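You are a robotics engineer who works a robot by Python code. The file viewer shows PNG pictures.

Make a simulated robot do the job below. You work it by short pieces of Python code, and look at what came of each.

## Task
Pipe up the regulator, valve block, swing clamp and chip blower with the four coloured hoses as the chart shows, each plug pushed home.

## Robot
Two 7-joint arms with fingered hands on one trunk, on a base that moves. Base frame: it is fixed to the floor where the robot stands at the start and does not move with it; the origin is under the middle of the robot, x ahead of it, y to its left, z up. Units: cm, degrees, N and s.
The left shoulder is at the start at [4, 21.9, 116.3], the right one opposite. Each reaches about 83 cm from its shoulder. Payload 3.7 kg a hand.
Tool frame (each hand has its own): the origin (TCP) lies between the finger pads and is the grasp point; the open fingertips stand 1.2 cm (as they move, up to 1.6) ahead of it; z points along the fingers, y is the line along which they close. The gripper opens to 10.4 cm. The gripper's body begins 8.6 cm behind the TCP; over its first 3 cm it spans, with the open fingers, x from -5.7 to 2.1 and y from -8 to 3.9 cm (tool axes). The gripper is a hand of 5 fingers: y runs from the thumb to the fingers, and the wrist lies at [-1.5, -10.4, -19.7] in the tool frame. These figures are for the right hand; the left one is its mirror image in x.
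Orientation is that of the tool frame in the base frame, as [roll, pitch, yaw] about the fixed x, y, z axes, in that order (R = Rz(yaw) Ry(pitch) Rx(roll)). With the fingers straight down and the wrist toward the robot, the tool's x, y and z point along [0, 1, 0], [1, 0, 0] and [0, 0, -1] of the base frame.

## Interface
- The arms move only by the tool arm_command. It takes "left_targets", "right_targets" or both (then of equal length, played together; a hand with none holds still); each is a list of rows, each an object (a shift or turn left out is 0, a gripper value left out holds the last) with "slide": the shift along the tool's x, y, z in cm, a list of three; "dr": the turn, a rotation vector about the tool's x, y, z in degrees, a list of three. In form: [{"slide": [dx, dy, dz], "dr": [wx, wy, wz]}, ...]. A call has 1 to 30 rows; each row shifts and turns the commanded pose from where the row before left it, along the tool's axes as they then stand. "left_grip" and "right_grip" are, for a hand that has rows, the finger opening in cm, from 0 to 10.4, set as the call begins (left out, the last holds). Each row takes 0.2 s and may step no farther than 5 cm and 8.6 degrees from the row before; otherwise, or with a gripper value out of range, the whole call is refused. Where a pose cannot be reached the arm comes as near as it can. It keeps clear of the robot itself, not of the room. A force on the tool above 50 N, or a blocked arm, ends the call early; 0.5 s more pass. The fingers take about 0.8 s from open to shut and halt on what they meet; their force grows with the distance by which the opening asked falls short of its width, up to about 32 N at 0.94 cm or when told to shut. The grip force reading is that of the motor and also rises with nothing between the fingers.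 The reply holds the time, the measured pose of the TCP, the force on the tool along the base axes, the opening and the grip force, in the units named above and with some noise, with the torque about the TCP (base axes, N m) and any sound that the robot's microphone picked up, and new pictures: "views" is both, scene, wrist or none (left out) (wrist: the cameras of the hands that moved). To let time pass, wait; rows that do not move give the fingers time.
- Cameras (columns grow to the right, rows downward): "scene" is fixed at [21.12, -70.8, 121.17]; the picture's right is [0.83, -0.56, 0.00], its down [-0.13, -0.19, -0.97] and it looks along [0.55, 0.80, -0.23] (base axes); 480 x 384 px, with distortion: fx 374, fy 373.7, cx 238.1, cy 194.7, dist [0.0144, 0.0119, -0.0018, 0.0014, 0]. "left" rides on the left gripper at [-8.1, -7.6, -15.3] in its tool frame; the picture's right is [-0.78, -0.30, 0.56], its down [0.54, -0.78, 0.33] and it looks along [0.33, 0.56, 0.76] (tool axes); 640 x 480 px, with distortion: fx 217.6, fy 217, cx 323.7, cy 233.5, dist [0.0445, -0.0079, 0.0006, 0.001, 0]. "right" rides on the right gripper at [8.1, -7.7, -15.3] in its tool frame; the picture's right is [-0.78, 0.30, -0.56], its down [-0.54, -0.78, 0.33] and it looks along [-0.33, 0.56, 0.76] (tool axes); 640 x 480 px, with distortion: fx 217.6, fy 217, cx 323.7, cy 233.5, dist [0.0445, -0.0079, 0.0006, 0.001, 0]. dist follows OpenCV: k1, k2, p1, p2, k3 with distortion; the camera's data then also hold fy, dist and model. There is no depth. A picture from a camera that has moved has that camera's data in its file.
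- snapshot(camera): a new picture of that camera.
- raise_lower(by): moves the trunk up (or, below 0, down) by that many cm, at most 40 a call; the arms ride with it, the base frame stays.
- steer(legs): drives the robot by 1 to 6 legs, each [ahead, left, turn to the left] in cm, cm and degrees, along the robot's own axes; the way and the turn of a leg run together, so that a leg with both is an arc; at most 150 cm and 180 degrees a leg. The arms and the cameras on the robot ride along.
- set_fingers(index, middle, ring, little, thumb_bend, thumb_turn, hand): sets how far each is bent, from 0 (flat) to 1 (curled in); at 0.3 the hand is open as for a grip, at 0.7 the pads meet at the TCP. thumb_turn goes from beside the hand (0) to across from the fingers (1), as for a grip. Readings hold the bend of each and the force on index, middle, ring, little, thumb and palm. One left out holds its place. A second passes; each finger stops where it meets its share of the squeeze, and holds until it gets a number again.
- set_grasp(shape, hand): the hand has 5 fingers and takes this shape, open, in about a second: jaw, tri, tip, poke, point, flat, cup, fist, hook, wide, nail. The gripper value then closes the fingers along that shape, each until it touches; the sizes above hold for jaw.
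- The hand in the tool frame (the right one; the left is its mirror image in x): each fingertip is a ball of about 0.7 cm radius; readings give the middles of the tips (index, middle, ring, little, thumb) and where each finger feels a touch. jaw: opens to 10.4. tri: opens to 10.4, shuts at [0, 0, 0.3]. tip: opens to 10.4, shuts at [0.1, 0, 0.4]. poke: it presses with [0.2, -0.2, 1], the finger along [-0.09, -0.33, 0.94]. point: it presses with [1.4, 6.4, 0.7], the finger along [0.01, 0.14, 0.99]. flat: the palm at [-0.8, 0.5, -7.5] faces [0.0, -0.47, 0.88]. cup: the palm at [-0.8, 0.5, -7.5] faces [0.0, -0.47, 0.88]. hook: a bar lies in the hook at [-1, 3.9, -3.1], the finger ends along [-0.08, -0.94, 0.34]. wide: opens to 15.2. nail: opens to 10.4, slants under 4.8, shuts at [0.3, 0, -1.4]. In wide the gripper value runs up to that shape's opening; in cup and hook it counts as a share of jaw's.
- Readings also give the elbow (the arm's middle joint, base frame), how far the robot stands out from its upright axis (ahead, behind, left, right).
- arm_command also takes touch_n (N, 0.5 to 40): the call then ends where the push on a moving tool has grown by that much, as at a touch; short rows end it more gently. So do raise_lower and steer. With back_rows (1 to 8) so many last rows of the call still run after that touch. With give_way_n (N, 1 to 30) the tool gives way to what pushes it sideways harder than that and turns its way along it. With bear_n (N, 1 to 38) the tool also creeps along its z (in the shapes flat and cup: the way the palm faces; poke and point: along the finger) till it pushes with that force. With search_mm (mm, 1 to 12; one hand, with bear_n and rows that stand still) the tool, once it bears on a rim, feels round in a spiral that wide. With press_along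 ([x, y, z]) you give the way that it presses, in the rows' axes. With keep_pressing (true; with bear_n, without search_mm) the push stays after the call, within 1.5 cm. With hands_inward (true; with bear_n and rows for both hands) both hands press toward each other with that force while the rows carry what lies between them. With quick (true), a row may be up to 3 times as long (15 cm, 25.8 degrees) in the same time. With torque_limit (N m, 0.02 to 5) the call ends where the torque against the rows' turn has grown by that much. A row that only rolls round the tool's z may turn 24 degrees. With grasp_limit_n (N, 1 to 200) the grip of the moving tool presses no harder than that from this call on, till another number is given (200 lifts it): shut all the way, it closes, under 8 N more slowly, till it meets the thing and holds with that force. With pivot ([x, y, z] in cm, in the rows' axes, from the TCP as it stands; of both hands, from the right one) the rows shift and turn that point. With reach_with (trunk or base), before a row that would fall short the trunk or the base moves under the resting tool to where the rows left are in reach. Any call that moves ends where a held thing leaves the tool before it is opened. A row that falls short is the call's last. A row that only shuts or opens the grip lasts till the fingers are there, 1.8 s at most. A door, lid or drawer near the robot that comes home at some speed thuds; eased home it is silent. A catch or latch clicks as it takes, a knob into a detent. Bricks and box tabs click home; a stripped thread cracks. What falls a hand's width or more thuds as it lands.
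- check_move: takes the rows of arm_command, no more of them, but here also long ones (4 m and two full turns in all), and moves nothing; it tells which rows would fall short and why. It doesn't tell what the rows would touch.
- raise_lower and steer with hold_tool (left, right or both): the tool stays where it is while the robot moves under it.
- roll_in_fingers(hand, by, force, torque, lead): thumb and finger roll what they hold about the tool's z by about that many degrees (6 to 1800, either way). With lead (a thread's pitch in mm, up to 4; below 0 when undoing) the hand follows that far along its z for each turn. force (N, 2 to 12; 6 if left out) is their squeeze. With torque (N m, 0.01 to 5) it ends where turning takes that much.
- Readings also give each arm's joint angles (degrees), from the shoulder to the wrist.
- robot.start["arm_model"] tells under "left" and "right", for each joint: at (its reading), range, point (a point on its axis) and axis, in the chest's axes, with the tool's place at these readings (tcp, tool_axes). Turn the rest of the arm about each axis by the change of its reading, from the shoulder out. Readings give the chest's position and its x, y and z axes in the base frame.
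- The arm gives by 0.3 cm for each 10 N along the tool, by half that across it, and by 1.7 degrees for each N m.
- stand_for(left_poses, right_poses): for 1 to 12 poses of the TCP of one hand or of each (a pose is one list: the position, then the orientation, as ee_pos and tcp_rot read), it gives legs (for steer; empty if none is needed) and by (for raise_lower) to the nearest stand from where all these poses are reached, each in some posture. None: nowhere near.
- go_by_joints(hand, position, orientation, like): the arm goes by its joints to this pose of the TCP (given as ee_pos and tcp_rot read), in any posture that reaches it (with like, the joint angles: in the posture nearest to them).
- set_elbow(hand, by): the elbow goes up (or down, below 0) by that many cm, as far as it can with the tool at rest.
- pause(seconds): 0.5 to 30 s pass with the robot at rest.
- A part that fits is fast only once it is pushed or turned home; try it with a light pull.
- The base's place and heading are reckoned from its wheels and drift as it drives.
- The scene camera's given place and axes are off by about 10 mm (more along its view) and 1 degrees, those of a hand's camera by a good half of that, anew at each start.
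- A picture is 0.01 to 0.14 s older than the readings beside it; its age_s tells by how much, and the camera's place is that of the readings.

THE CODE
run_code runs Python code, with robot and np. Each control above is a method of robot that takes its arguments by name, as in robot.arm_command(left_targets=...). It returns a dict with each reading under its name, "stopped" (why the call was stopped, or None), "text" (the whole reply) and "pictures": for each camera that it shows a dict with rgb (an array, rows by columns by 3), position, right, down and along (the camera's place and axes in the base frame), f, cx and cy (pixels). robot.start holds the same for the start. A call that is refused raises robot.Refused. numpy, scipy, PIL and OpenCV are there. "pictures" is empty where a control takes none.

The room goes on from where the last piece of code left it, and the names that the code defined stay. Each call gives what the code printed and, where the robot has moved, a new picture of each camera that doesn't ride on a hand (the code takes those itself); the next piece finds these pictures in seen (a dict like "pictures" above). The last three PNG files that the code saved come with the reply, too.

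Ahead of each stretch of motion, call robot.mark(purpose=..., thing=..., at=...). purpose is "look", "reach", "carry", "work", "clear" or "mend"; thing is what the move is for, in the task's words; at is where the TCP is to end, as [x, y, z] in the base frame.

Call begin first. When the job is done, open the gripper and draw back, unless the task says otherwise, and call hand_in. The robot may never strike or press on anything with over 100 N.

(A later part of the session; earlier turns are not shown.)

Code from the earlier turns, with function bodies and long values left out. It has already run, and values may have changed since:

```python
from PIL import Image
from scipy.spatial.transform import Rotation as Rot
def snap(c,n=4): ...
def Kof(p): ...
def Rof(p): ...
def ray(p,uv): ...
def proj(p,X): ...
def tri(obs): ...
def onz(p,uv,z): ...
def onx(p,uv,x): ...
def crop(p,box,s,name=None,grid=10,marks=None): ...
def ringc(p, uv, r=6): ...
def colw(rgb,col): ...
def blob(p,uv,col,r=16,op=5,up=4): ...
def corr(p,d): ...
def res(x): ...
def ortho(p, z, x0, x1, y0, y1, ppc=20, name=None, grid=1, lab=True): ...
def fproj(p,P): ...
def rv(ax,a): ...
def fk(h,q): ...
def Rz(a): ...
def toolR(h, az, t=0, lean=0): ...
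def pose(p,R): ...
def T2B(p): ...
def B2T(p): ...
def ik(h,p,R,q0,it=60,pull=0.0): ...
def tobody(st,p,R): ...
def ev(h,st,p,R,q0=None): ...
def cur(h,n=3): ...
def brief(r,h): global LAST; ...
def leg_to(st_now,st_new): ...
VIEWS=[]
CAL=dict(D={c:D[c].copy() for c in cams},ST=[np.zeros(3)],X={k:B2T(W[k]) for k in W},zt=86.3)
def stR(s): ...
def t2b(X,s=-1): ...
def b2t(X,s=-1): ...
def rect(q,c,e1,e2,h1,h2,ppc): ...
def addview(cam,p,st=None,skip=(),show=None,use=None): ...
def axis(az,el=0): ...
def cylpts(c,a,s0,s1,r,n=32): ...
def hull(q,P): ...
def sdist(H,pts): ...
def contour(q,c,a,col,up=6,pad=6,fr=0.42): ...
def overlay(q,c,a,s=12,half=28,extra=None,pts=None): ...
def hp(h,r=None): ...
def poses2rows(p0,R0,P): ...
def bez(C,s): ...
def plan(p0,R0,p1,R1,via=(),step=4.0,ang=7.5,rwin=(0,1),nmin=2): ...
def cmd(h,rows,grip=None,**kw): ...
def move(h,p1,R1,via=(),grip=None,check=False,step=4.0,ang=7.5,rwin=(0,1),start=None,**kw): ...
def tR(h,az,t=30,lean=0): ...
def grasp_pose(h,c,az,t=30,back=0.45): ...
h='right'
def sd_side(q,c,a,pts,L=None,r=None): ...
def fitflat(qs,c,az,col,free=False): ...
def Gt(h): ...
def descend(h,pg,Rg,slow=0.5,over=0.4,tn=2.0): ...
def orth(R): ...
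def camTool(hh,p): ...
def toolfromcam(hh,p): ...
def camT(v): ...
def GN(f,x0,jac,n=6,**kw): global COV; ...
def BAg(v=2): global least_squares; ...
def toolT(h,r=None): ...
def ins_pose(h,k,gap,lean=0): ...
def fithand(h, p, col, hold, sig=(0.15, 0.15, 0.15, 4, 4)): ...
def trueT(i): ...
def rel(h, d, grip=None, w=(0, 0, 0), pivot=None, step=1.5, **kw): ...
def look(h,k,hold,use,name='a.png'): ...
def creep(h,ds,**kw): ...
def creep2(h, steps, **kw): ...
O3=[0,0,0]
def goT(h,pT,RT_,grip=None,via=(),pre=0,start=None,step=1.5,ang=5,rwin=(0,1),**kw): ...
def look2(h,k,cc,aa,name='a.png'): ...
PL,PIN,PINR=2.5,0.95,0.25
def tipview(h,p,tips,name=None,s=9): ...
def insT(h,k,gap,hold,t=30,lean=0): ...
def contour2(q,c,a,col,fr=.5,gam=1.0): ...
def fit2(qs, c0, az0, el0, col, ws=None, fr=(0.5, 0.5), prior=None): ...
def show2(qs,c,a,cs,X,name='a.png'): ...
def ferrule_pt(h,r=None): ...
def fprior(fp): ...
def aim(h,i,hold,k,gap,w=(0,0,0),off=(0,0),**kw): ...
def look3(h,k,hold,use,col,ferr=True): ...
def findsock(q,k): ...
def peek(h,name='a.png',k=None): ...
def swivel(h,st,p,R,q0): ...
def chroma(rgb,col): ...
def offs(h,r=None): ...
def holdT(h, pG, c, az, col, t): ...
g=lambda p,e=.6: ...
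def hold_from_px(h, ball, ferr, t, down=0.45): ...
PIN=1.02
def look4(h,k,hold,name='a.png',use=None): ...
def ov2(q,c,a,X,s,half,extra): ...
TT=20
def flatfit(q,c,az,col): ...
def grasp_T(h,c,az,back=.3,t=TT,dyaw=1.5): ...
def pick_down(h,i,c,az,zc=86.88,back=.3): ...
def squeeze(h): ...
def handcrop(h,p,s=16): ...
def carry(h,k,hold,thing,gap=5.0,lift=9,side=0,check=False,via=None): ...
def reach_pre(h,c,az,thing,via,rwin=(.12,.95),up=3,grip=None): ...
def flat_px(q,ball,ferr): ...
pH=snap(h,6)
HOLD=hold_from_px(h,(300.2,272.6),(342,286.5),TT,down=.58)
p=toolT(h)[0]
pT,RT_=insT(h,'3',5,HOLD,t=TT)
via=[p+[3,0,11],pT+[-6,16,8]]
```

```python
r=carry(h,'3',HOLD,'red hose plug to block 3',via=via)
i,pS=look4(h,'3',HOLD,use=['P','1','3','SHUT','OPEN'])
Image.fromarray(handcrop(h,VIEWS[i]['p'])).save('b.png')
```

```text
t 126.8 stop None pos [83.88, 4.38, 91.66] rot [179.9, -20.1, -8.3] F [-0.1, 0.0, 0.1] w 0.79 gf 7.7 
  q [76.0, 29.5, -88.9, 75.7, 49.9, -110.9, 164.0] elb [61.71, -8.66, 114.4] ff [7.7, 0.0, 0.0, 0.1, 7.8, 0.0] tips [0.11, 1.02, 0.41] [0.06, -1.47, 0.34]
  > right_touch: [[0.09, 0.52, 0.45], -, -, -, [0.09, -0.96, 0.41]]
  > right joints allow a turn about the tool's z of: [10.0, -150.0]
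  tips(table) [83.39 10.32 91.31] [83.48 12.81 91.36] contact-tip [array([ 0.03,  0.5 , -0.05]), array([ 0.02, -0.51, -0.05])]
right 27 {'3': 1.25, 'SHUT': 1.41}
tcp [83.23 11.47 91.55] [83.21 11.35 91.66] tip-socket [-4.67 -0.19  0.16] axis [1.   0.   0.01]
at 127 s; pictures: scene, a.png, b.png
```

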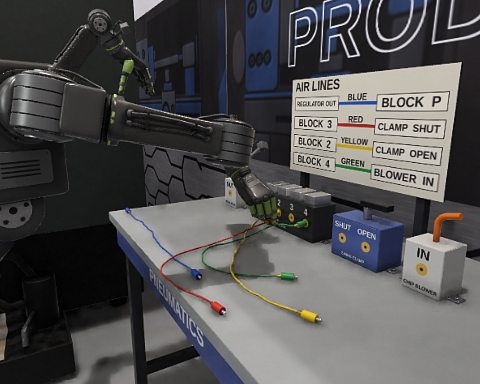

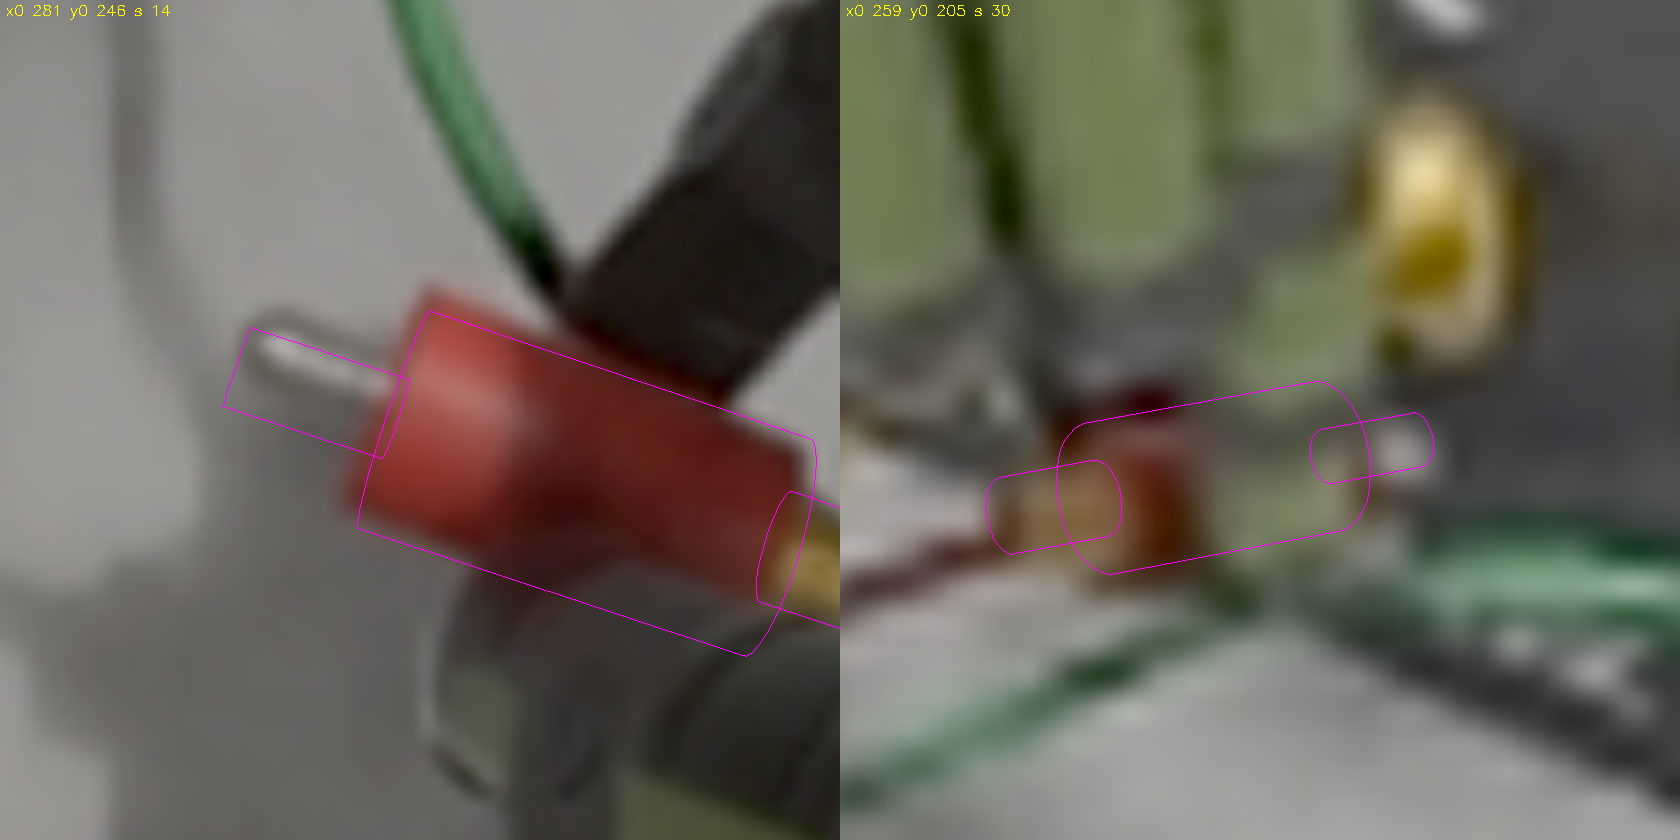

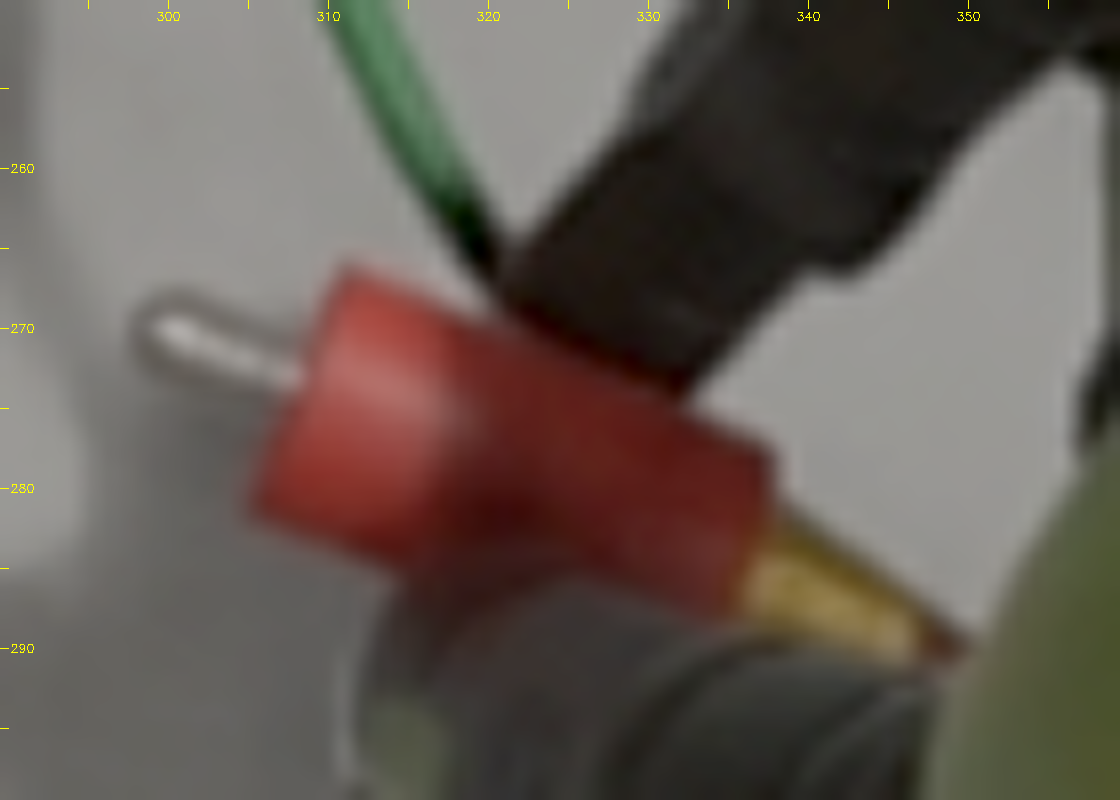

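```python
HOLD=hold_from_px(h,(300.6,270.6),(341.6,287.0),TT,down=.58); print(HOLD)
p,R=trueT(i); a=R@HOLD['a']; print(a, p+R@(HOLD['c']+(PL/2+PIN)*HOLD['a'])-CAL['X']['3'])
def align_w(h,i,hold):
    a=trueT(i)[1]@hold['a']; w=np.cross(a,[1,0,0]); return np.degrees(w)
w=align_w(h,i,HOLD); print(w)
PURP,THING='carry','red hose plug to block 3'
r=aim(h,i,HOLD,'3',0.8,w=w,off=(0,.08)); offs(h)
i,pS=look4(h,'3',HOLD)
```

```text
ball-ferrule 3.84
{'c': array([ 0.14, -0.22,  0.67]), 'a': array([ 0.94, -0.01,  0.34])}
[ 1.   -0.06  0.01] [-4.65 -0.4   0.16]
[-0.    0.3   3.34]
shift [ 3.86  0.24 -0.07] axis [ 1. -0.  0.]
t 128.5 stop None pos [87.61, 4.43, 91.43] rot [-180.0, -19.8, -5.7] F [-0.8, 1.0, -0.4] w 0.84 gf 8.1 
  q [77.0, 26.2, -89.3, 65.3, 47.9, -105.0, 155.4] elb [61.97, -6.81, 114.52] ff [8.0, 0.1, 0.0, 0.0, 8.3, 0.0] tips [0.11, 0.88, 0.39] [-0.05, -1.56, 0.29]
  > right_touch: [[-0.03, 0.46, 0.52], -, -, -, [0.02, -1.01, 0.44]]
  > right joints allow a turn about the tool's z of: [40.0, -150.0]
  tips(table) [87.14 10.82 91.1 ] [87.   13.26 91.14] contact-tip [array([-0.08,  0.42, -0.17]), array([ 0.11, -0.55, -0.12])]
right 28 {}
tcp [87.1  11.79 91.47] [86.92 11.7  91.43] tip-socket [-0.79  0.06  0.06] axis [ 1.   -0.01 -0.  ]
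at 129 s; pictures: scene, a.png
```

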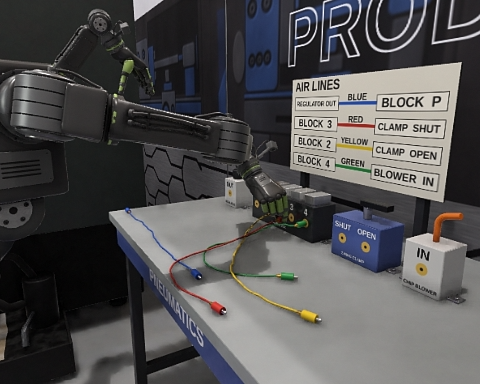

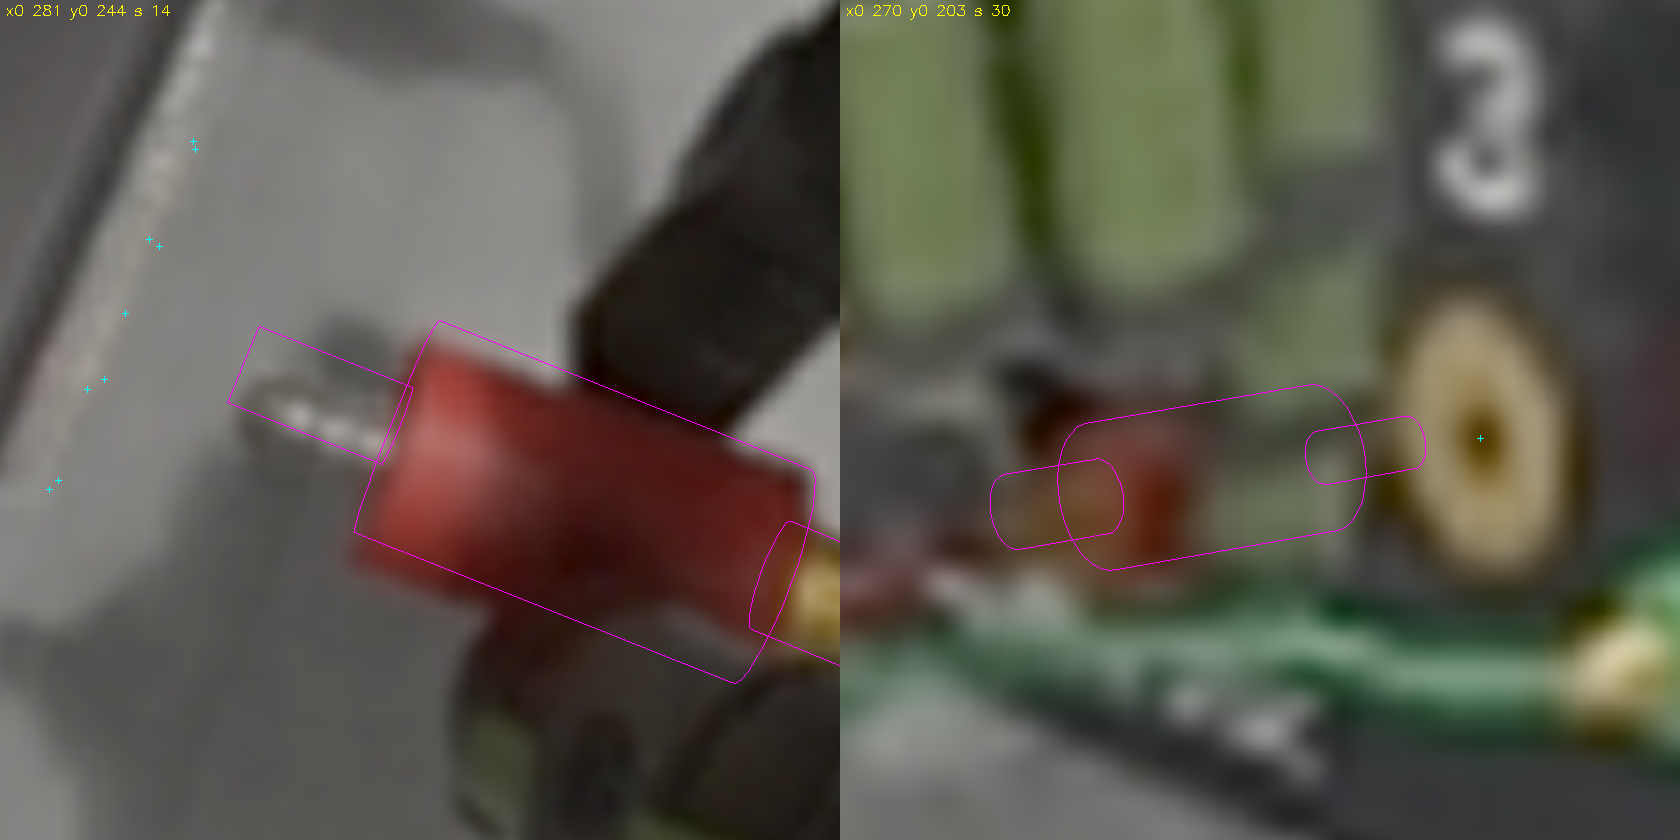

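```python
pH=snap(h,6); Image.fromarray(handcrop(h,pH)).save('a.png')
pS=snap('scene',16); qs=camT(dict(cam='scene',p=pS,st=0))
Image.fromarray(crop(g(qs,.6),(265,203,305,231),30,grid=5)).save('b.png')
```

```text
at 129 s; pictures: a.png, b.png
```

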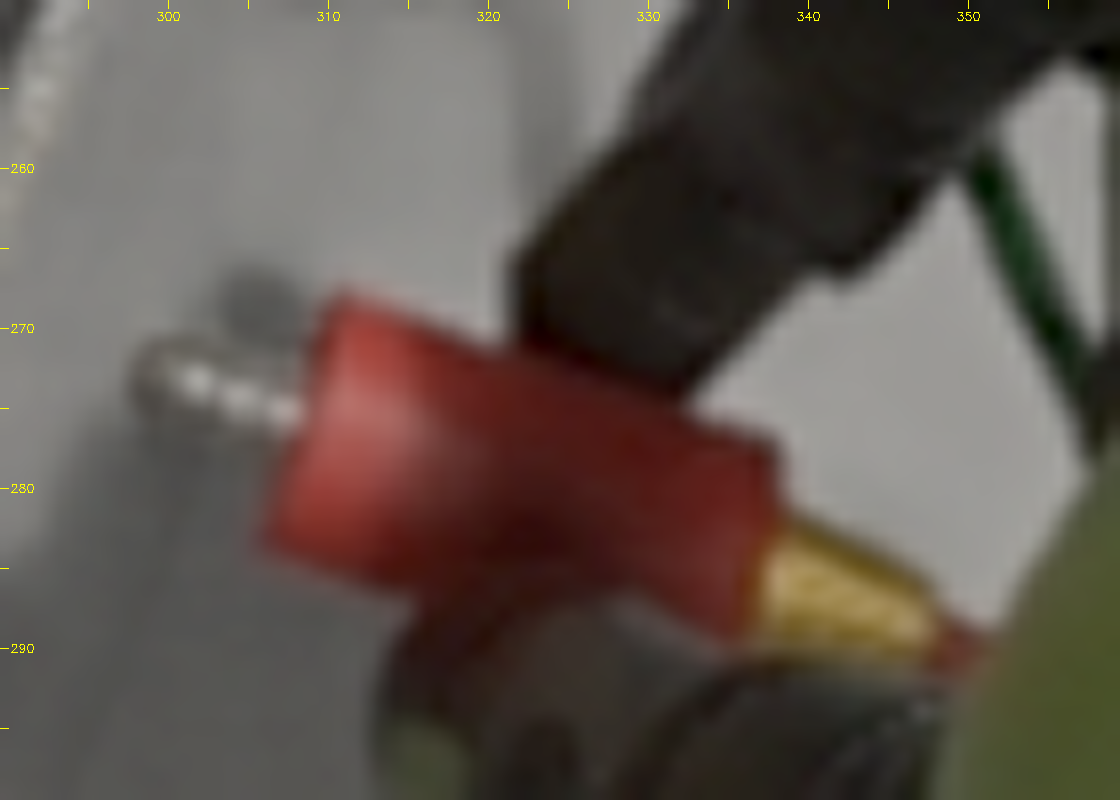

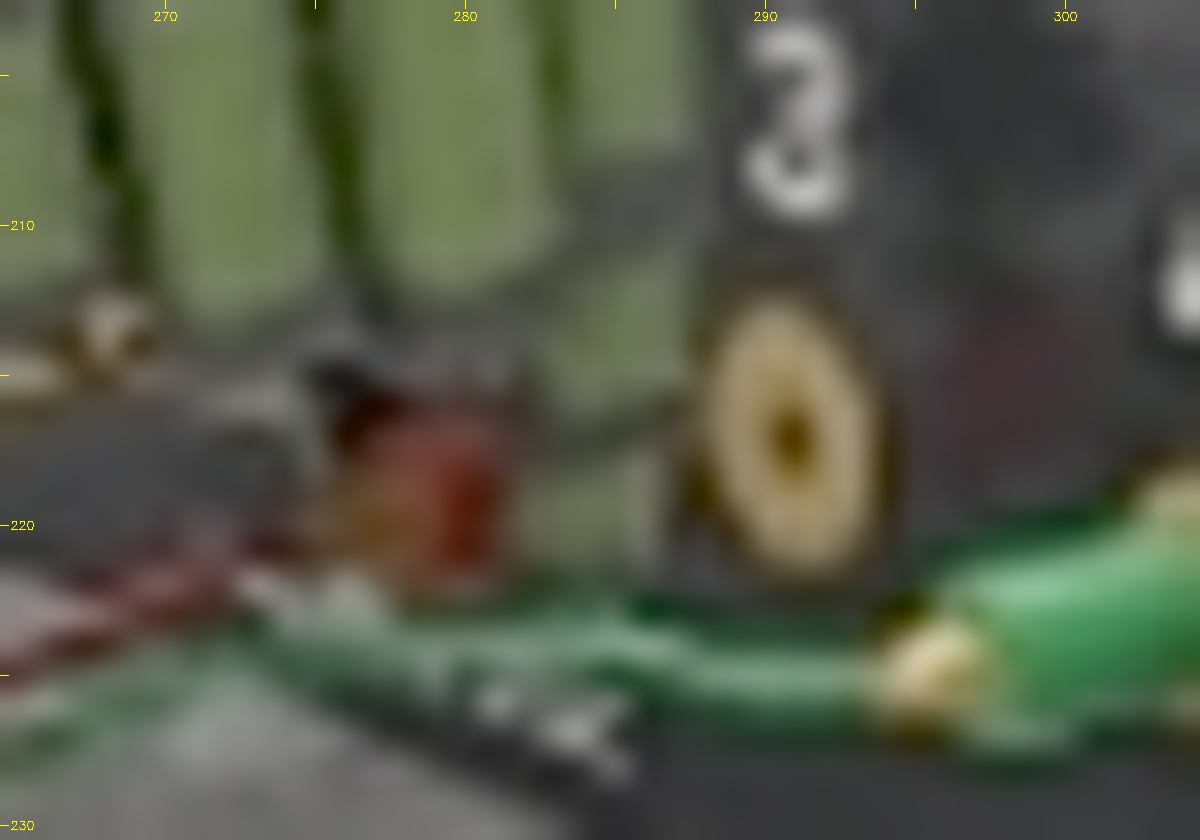

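```python
HOLD=hold_from_px(h,(300.4,273.3),(342.3,286.8),TT,down=.58); print(HOLD)
def enter(h,i,hold,k,thing,wf=1.0,off=(0,0),n=11,touch=4):
    p,R=trueT(i); w=align_w(h,i,hold)*wf; G=np.array([0,0,.5])
    R1=Rot.from_rotvec(np.radians(w)).as_matrix()@R; tip=p+(R-R1)@G+R1@(hold['c']+(PL/2+PIN)*hold['a'])
    e=CAL['X'][k]+[0,off[0],off[1]]-tip; print('turn',w,'to socket',e)
    m=3; d=np.array([(e[0]-.3)/m,e[1]/m,e[2]/m])
    robot.mark(purpose='work',thing=thing,at=[float(v) for v in t2b(p+e+[1,0,0])])
    r=creep2(h,[(d,w/m)]*m+[([.12,0,0],O3)]*n,touch_n=touch); offs(h); return r
r=enter(h,i,HOLD,'3','red hose plug into block 3',wf=.7,off=(-.05,0),n=9)
i,pS=look4(h,'3',HOLD)
```

```text
ball-ferrule 3.83
{'c': array([ 0.08, -0.31,  0.65]), 'a': array([ 0.94, -0.08,  0.34])}
turn [ 0.   -0.03 -2.59] to socket [ 0.84 -0.25 -0.06]
t 131.6 stop stopped in row 12 (right hand): the force on the tool changed by as much as was asked; the commanded pose now lies on the row's line, as far along as the tool got pos [88.7, 4.19, 91.55] rot [179.9, -19.7, -7.8] F [-2.3, -0.7, -1.2] w 0.7 gf 18.1 
  q [77.1, 23.7, -88.7, 58.8, 47.7, -104.2, 153.9] elb [62.22, -5.54, 114.89] ff [17.7, 0.0, 0.0, 0.1, 17.5, 0.0] tips [0.11, 0.88, 0.39] [-0.04, -1.41, 0.31]
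  > right_touch: [[0.06, 0.53, 0.44], -, -, -, [0.05, -0.89, 0.38]]
  > right joints allow a turn about the tool's z of: [50.0, -150.0]
  > stopped in row 12 (right hand): the force on the tool changed by as much as was asked; the commanded pose now lies on the row's line, as far along as the tool got
  F table [-2.23 -0.89 -1.2 ] tq [ 0.01  0.02 -0.02] tcp [88.03 11.55 91.55]
  tips(table) [88.22 10.66 91.22] [88.17 12.96 91.24] contact-tip [array([-0.01,  0.35, -0.06]), array([ 0.08, -0.53, -0.03])]
right 29 {}
tcp [88.14 11.68 91.45] [88.03 11.55 91.55] tip-socket [0.2  0.09 0.03] axis [ 1.    0.02 -0.  ]
at 132 s; pictures: scene, a.png
```

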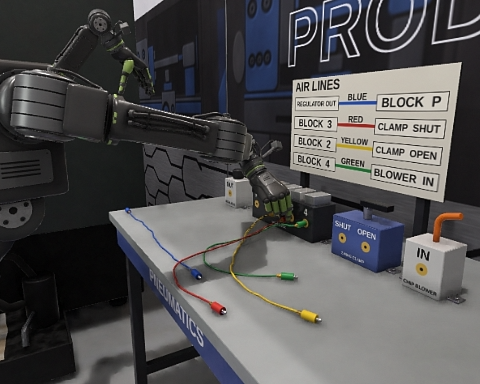

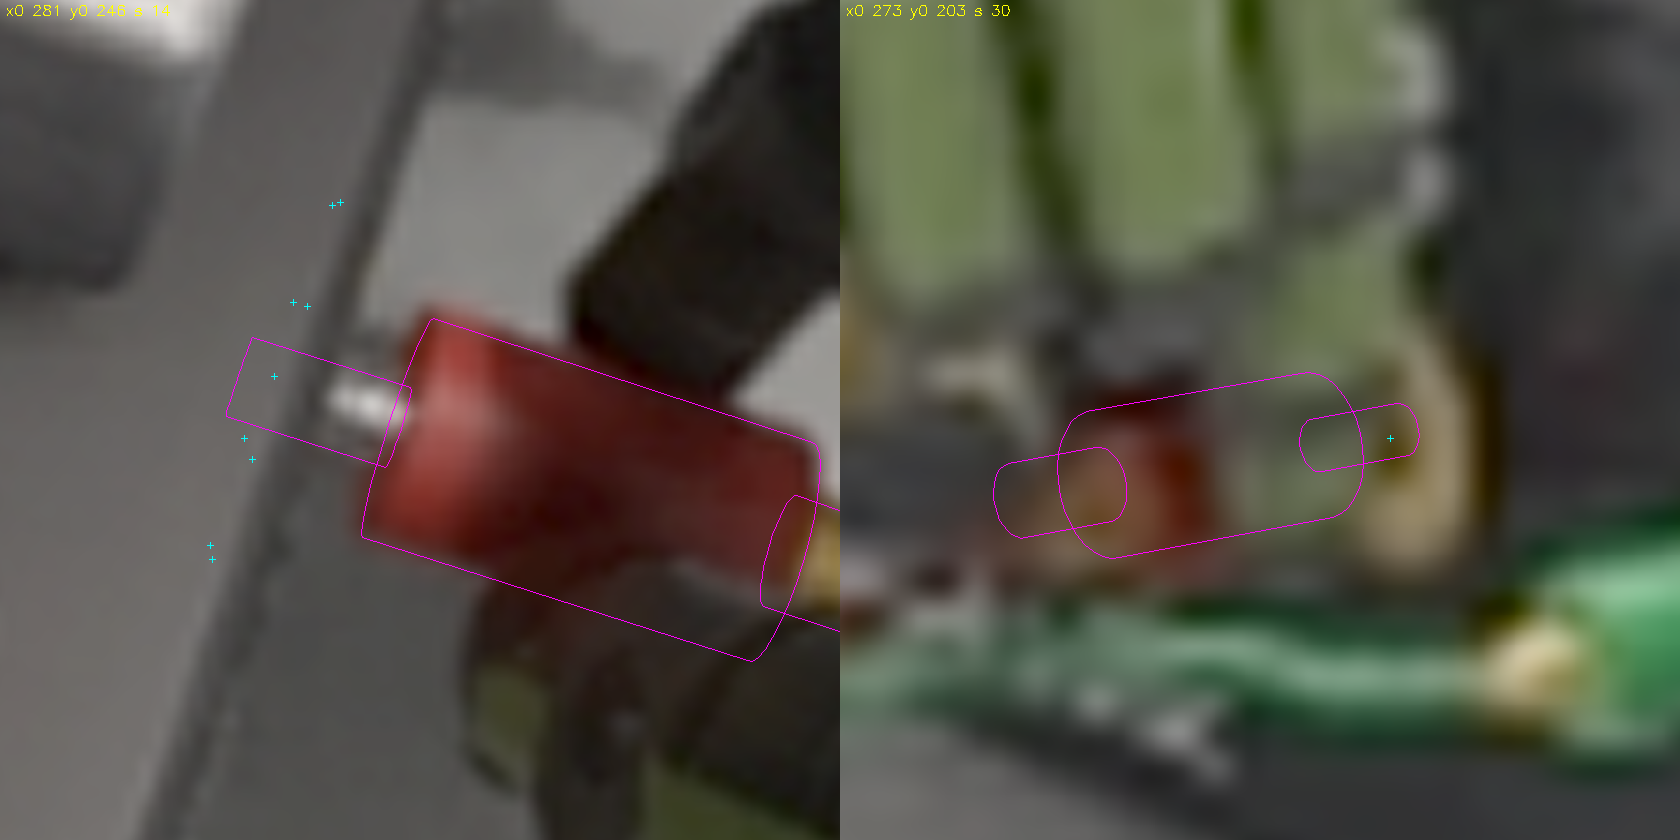

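```python
r=creep2(h,[([.12,-.02,-.03],O3)]*2+[([.12,0,0],O3)]*9,touch_n=25); offs(h)
i,pS=look4(h,'3',HOLD)
```

```text
t 134.1 stop None pos [89.5, 4.21, 91.35] rot [179.8, -19.6, -8.0] F [-15.9, -1.5, 4.1] w 0.56 gf 17.6 
  q [77.1, 21.5, -88.7, 53.4, 47.2, -102.4, 151.5] elb [62.26, -4.71, 114.81] ff [17.5, 0.1, 0.0, 0.0, 17.4, 0.0] tips [0.19, 0.97, 0.46] [-0.68, -1.1, 0.15]
  > right_touch: [[0.11, 0.73, 0.55], -, -, -, [-0.54, -0.61, 0.33]]
  > right joints allow a turn about the tool's z of: [30.0, -150.0]
  F table [-15.72  -2.8    4.1 ] tq [-0.03  0.06 -0.1 ] tcp [88.82 11.64 91.35]
  tips(table) [89.1  10.65 90.98] [88.3  12.77 90.98] contact-tip [array([-0.03,  0.24, -0.11]), array([ 0.16, -0.5 , -0.12])]
right 30 {}
tcp [88.97 11.63 91.4 ] [88.82 11.64 91.35] tip-socket [ 1.03  0.02 -0.02] axis [ 1.    0.02 -0.01]
at 134 s; pictures: scene, a.png
```

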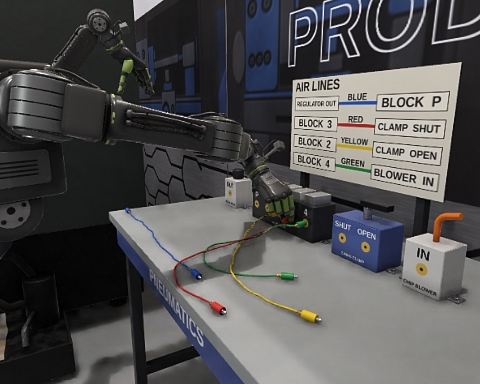

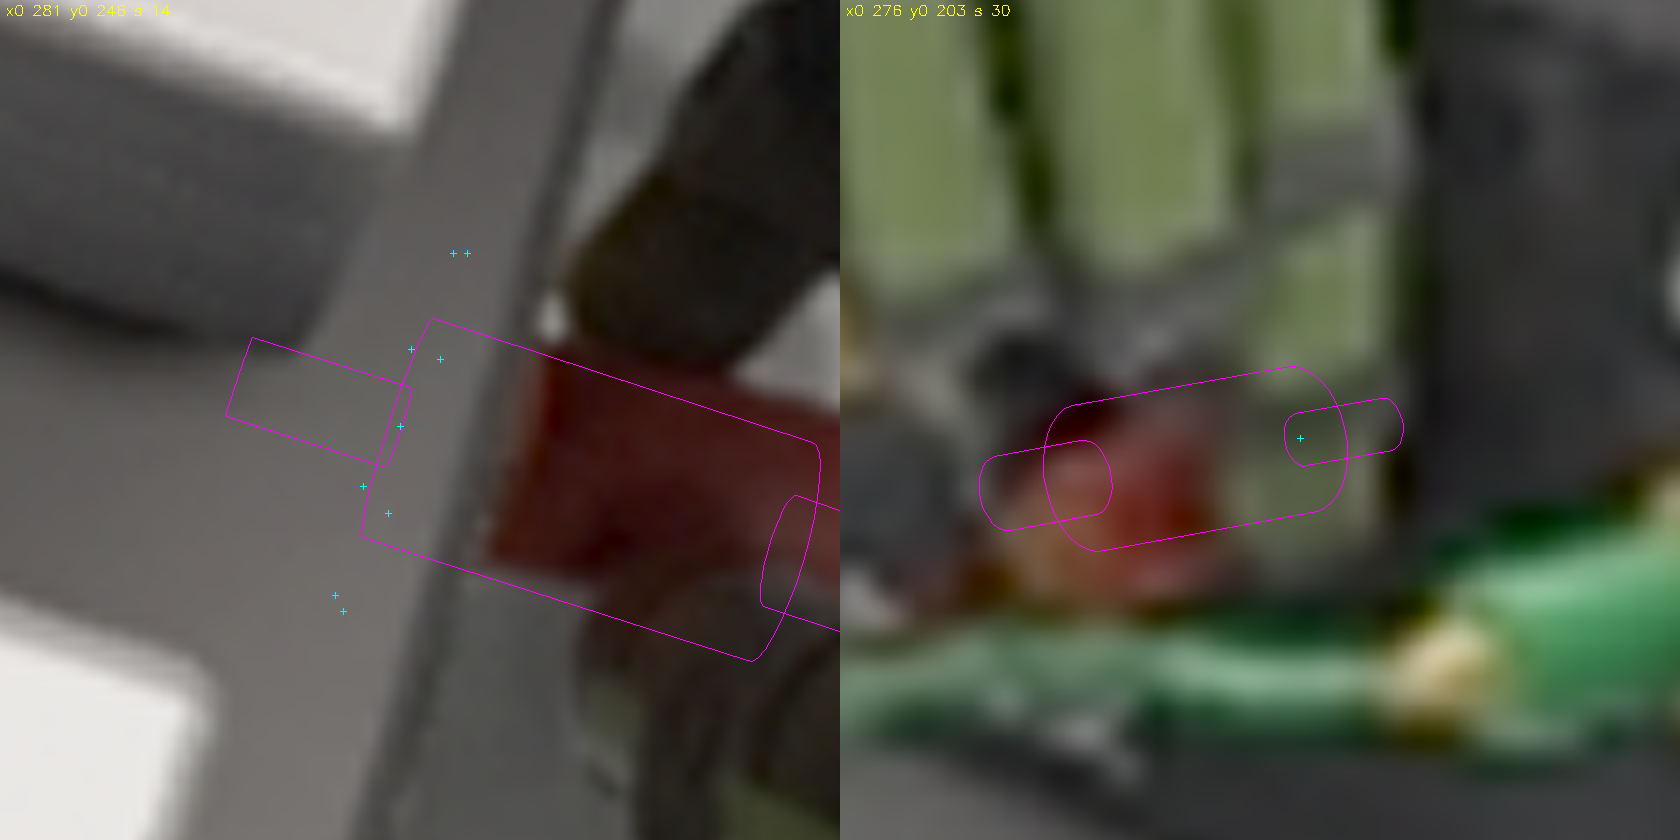

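```python
pH=VIEWS[i]['p']; q=g(camT(VIEWS[i]),.55); X=CAL['X']['3']
mk=[fproj(q,X+[-d,0,0])[0] for d in (0,1,2,2.5,3,3.5,4)]
a=crop(q,(295,250,375,305),14,grid=5,marks=mk)
qs=g(camT(dict(cam='scene',p=pS,st=0)),.6)
b=crop(qs,(270,205,307,230),30,grid=5,marks=[fproj(qs,X+[-d,0,0])[0] for d in (0,1,2,2.5,3,3.5,4)])
Image.fromarray(a).save('a.png'); Image.fromarray(b).save('b.png')
q2=g(camT(VIEWS[24]),.55); X2=CAL['X']['2']
Image.fromarray(crop(q2,(295,250,375,305),14,grid=5,marks=[fproj(q2,X2+[-d,0,0])[0] for d in (0,1,2,2.5,3,3.5,4)])).save('c.png')
```

```text
at 134 s; pictures: a.png, b.png, c.png
```

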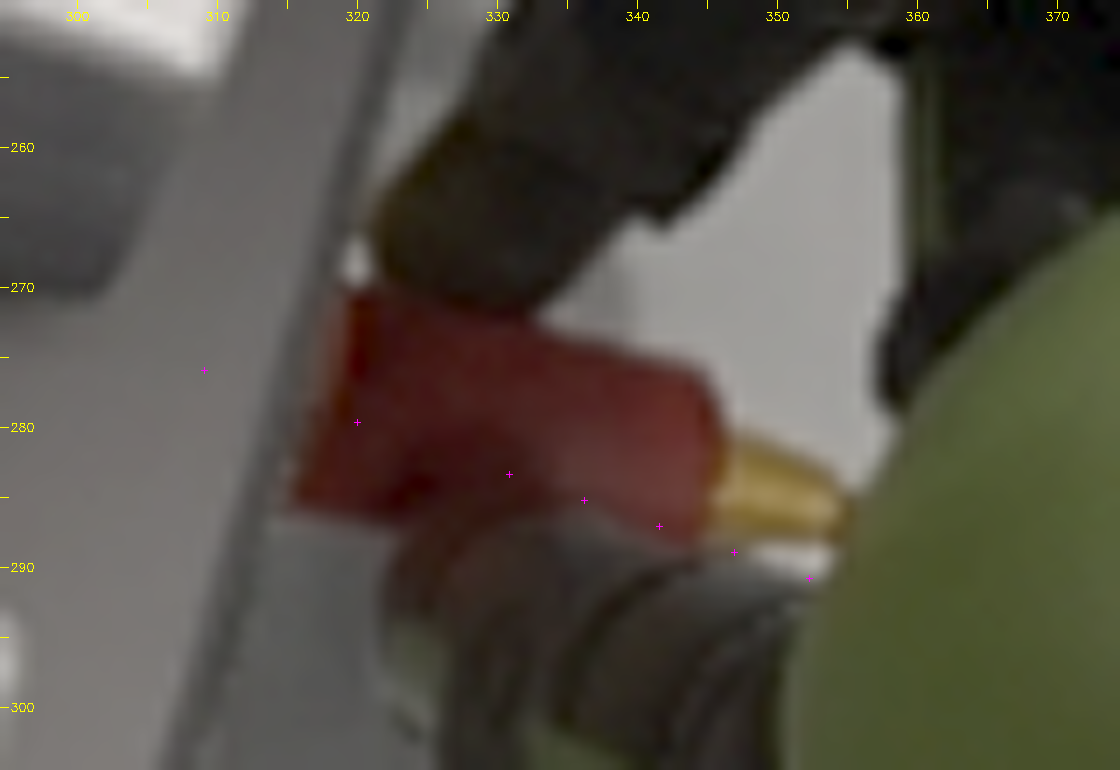

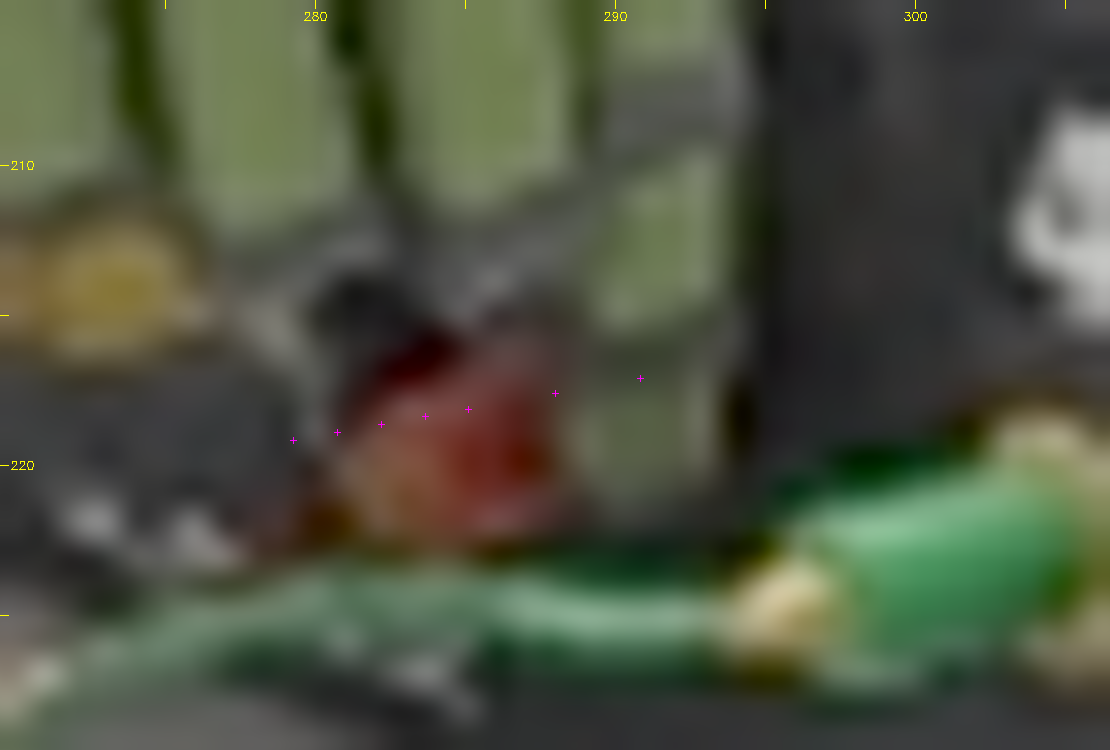

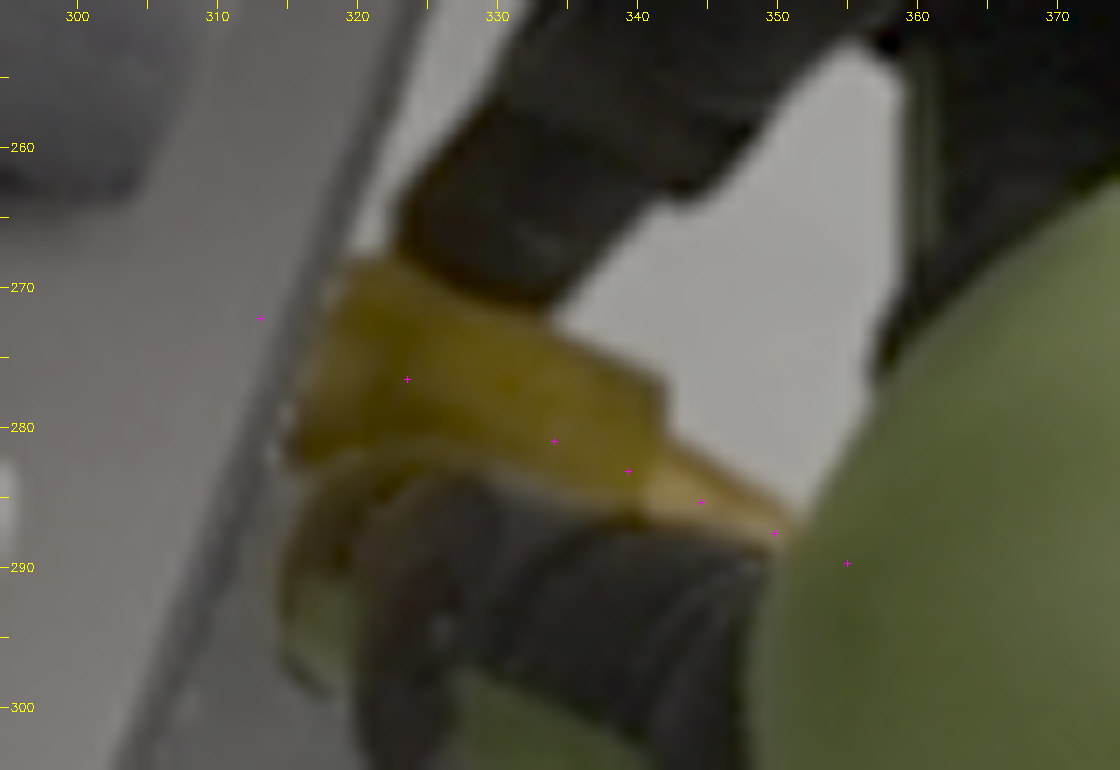

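```python
qh=camT(VIEWS[30]); qs=camT(dict(cam='scene',p=pS,st=0))
print(tri([(qh,(350.5,284.7)),(qs,(282.6,220.7))]),CAL['X']['3'])
# reference: green ferrule in port 4 as seen by the scene camera
print(fproj(qs,CAL['X']['4']+[-3.1,0,0]),'seen (295.6,224.7)')
print(fproj(qs,CAL['X']['2']+[-3.1,0,0]))
```

```text
(array([86.85, 11.2 , 90.54]), [array([-1.5, -1.9]), array([-0.8, -0. ])]) [90.52 11.93 90.83]
[[295.53 224.4 ]] seen (295.6,224.7)
[[269.63 213.57]]
at 134 s; pictures: none, as the robot has not moved
```

```python
robot.mark(purpose='mend',thing='straighten the red plug in block 3',at=[float(v) for v in t2b(toolT(h)[0]+[-.3,.25,0])])
r=creep2(h,[([-.15,.06,.02],O3)]*4); offs(h)
def look5(h,k,name='a.png'):
    global pS,pH
    pH=snap(h,5); pS=snap('scene',12); i,im=addview(h,pH,use=[]); X=CAL['X'][k]; D=(0,1,2,2.5,3,3.5,4)
    q=g(camT(VIEWS[i]),.55); box=(295,255,365,300) if h=='right' else (282,255,352,300)
    a=crop(q,box,14,grid=5,marks=[fproj(q,X+[-d,0,0])[0] for d in D])
    qs=g(camT(dict(cam='scene',p=pS,st=0)),.6); u=fproj(qs,X+[-2.5,0,0])[0].astype(int)
    b=crop(qs,(u[0]-14,u[1]-10,u[0]+14,u[1]+11),30,grid=5,marks=[fproj(qs,X+[-d,0,0])[0] for d in D])
    Image.fromarray(np.hstack([a,b])).save(name); print('tcp',trueT(i)[0],toolT(h)[0]); return i
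i=look5(h,'3')
```

```text
t 135.2 stop None pos [89.46, 4.3, 91.32] rot [179.6, -19.9, -8.0] F [-7.5, -3.0, 2.1] w 0.65 gf 18.5 
  q [77.0, 22.2, -88.5, 55.6, 46.9, -103.2, 152.7] elb [62.33, -4.97, 114.72] ff [20.2, 0.0, 0.1, 0.0, 16.9, 0.1] tips [0.21, 1.05, 0.45] [-0.47, -1.01, 0.13]
  > right_touch: [[0.15, 0.78, 0.54], -, -, -, [-0.49, -0.69, 0.32]]
  > right joints allow a turn about the tool's z of: [40.0, -150.0]
  F table [-7.23 -3.6   2.1 ] tq [-0.01 -0.02 -0.04] tcp [88.78 11.73 91.32]
  tips(table) [89.06 10.66 90.98] [88.44 12.76 91.03] contact-tip [array([-0.01,  0.27, -0.11]), array([ 0.03, -0.32, -0.18])]
right 31 {}
tcp [88.72 11.7  91.31] [88.78 11.73 91.32]
at 135 s; pictures: scene, a.png
```

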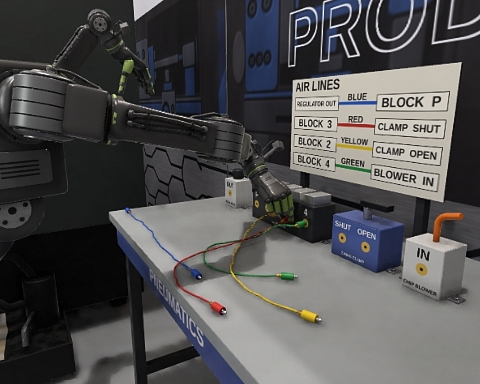

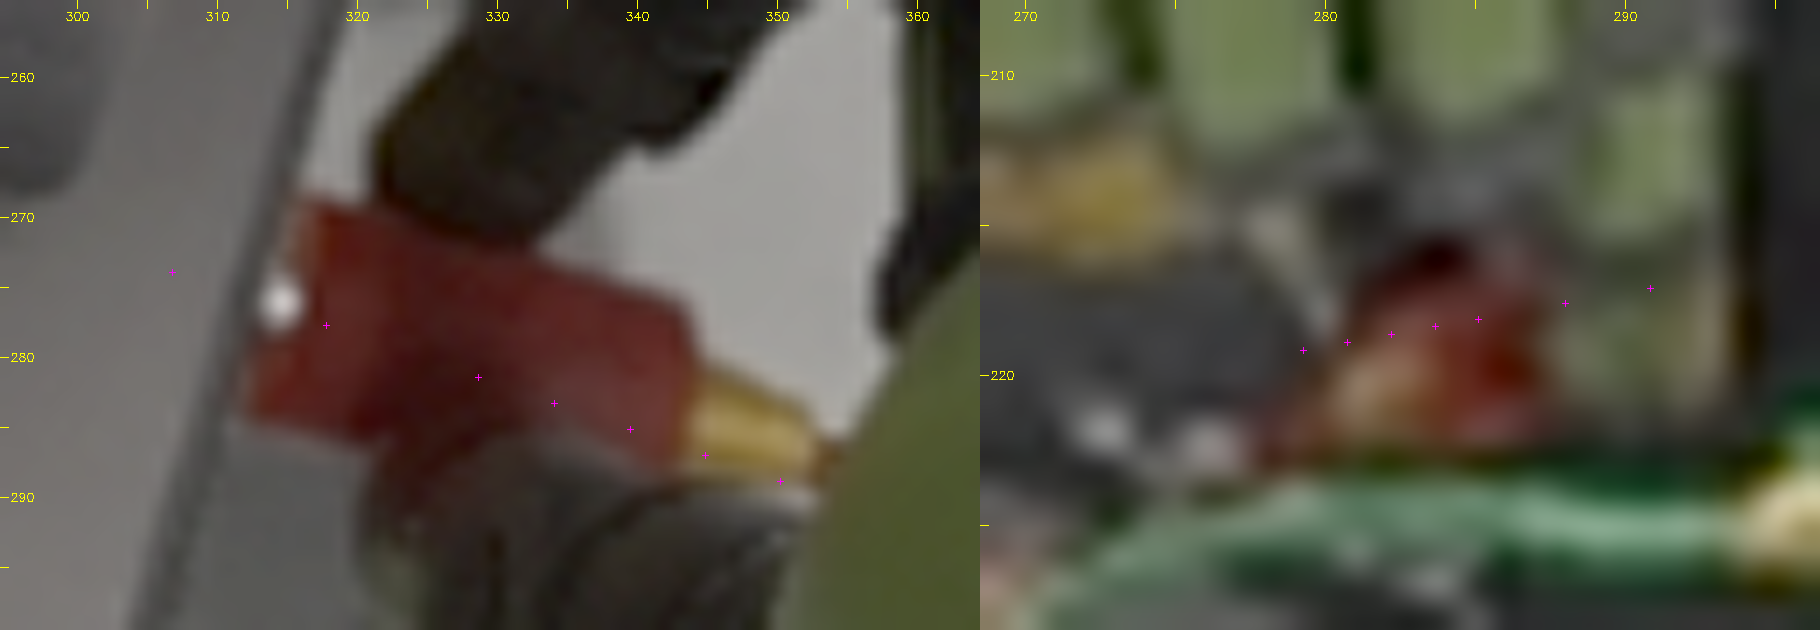

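```python
r=creep2(h,[([-.03,.06,.05],(0,0,-1.5))]*3); offs(h)
i=look5(h,'3')
```

```text
t 136.0 stop None pos [89.39, 4.29, 91.62] rot [179.4, -19.7, -12.5] F [-4.5, -2.0, -0.7] w 0.65 gf 18.4 
  q [77.2, 19.4, -87.6, 50.4, 47.6, -105.0, 153.9] elb [62.19, -2.98, 114.6] ff [19.1, 0.0, 0.0, 0.0, 15.4, 0.0] tips [0.25, 1.02, 0.57] [-0.47, -1.01, 0.13]
  > right_touch: [[0.08, 0.69, 0.59], -, -, -, [-0.44, -0.75, 0.33]]
  > right joints allow a turn about the tool's z of: [30.0, -150.0]
  F table [-4.32 -2.36 -0.7 ] tq [-0.03  0.06 -0.06] tcp [88.71 11.71 91.62]
  tips(table) [88.99 10.64 91.18] [88.45 12.76 91.33] contact-tip [array([-0.11,  0.35, -0.08]), array([ 0.06, -0.27, -0.18])]
right 32 {}
tcp [88.9  11.92 91.46] [88.71 11.71 91.62]
at 136 s; pictures: scene, a.png
```

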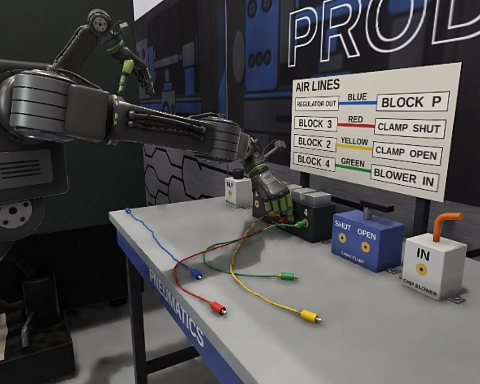

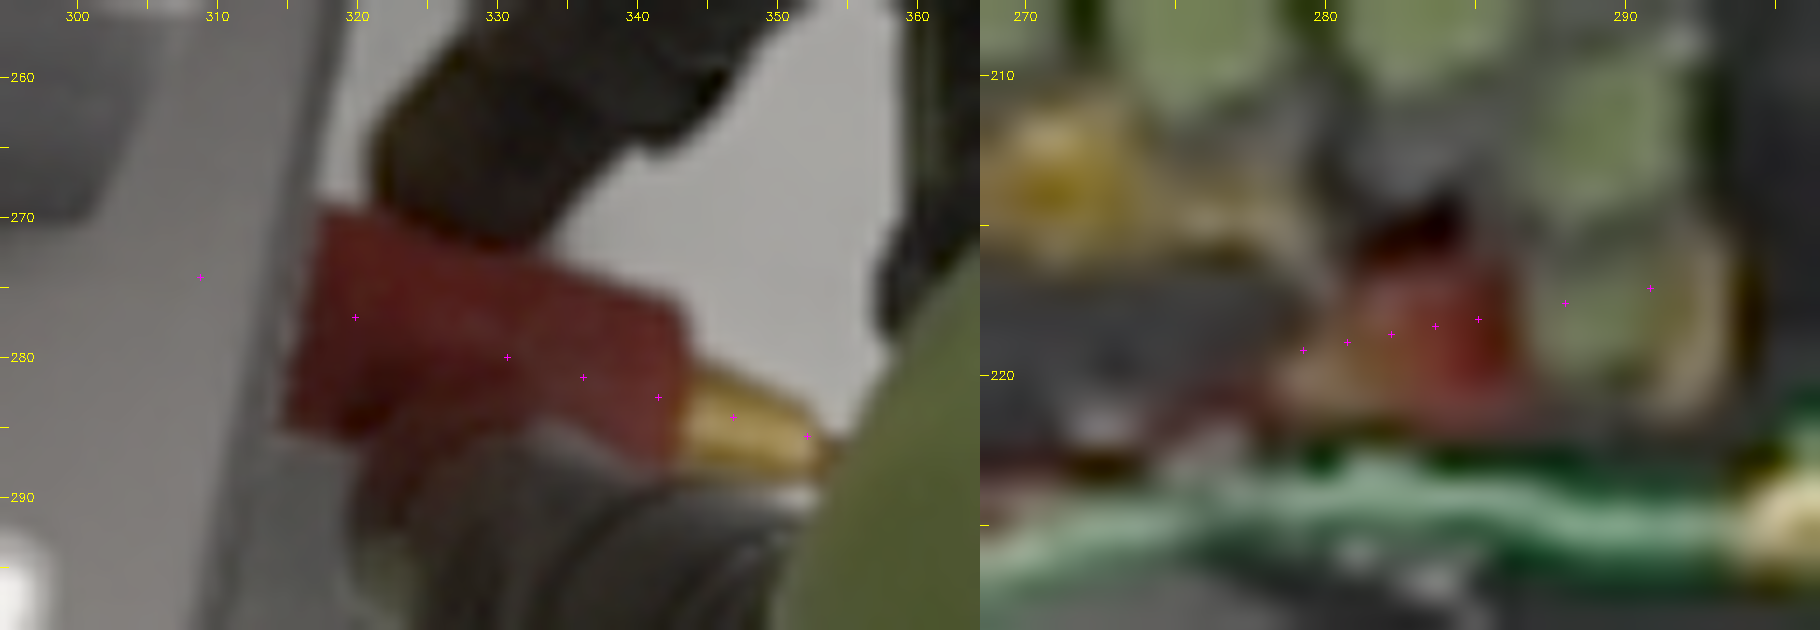

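```python
robot.mark(purpose='work',thing='red hose plug into block 3',at=[float(v) for v in t2b(toolT(h)[0]+[.6,.1,0])])
r=creep2(h,[([.12,.025,0.005],(0,0,-.5))]*6,touch_n=20); offs(h)
i=look5(h,'3')
```

```text
t 137.6 stop None pos [89.77, 4.71, 91.59] rot [179.8, -19.7, -15.6] F [-14.9, -2.6, -0.3] w 0.61 gf 17.9 
  q [77.3, 16.3, -87.0, 44.0, 47.7, -104.6, 153.6] elb [62.34, -1.45, 114.43] ff [19.6, 0.0, 0.1, 0.0, 14.0, 0.0] tips [0.07, 1.09, 0.41] [-0.47, -1.01, 0.13]
  > right_touch: [[0.11, 0.67, 0.49], -, -, -, [-0.47, -0.52, 0.4]]
  > right joints allow a turn about the tool's z of: [20.0, -150.0]
  F table [-14.64  -3.81  -0.3 ] tq [-0.05  0.1  -0.09] tcp [89.05 12.16 91.59]
  tips(table) [89.05 11.05 91.23] [88.85 13.23 91.31] contact-tip [array([ 0.14,  0.4 , -0.06]), array([-0.  , -0.5 , -0.25])]
right 33 {}
tcp [89.09 11.97 91.61] [89.05 12.16 91.59]
at 138 s; pictures: scene, a.png
```

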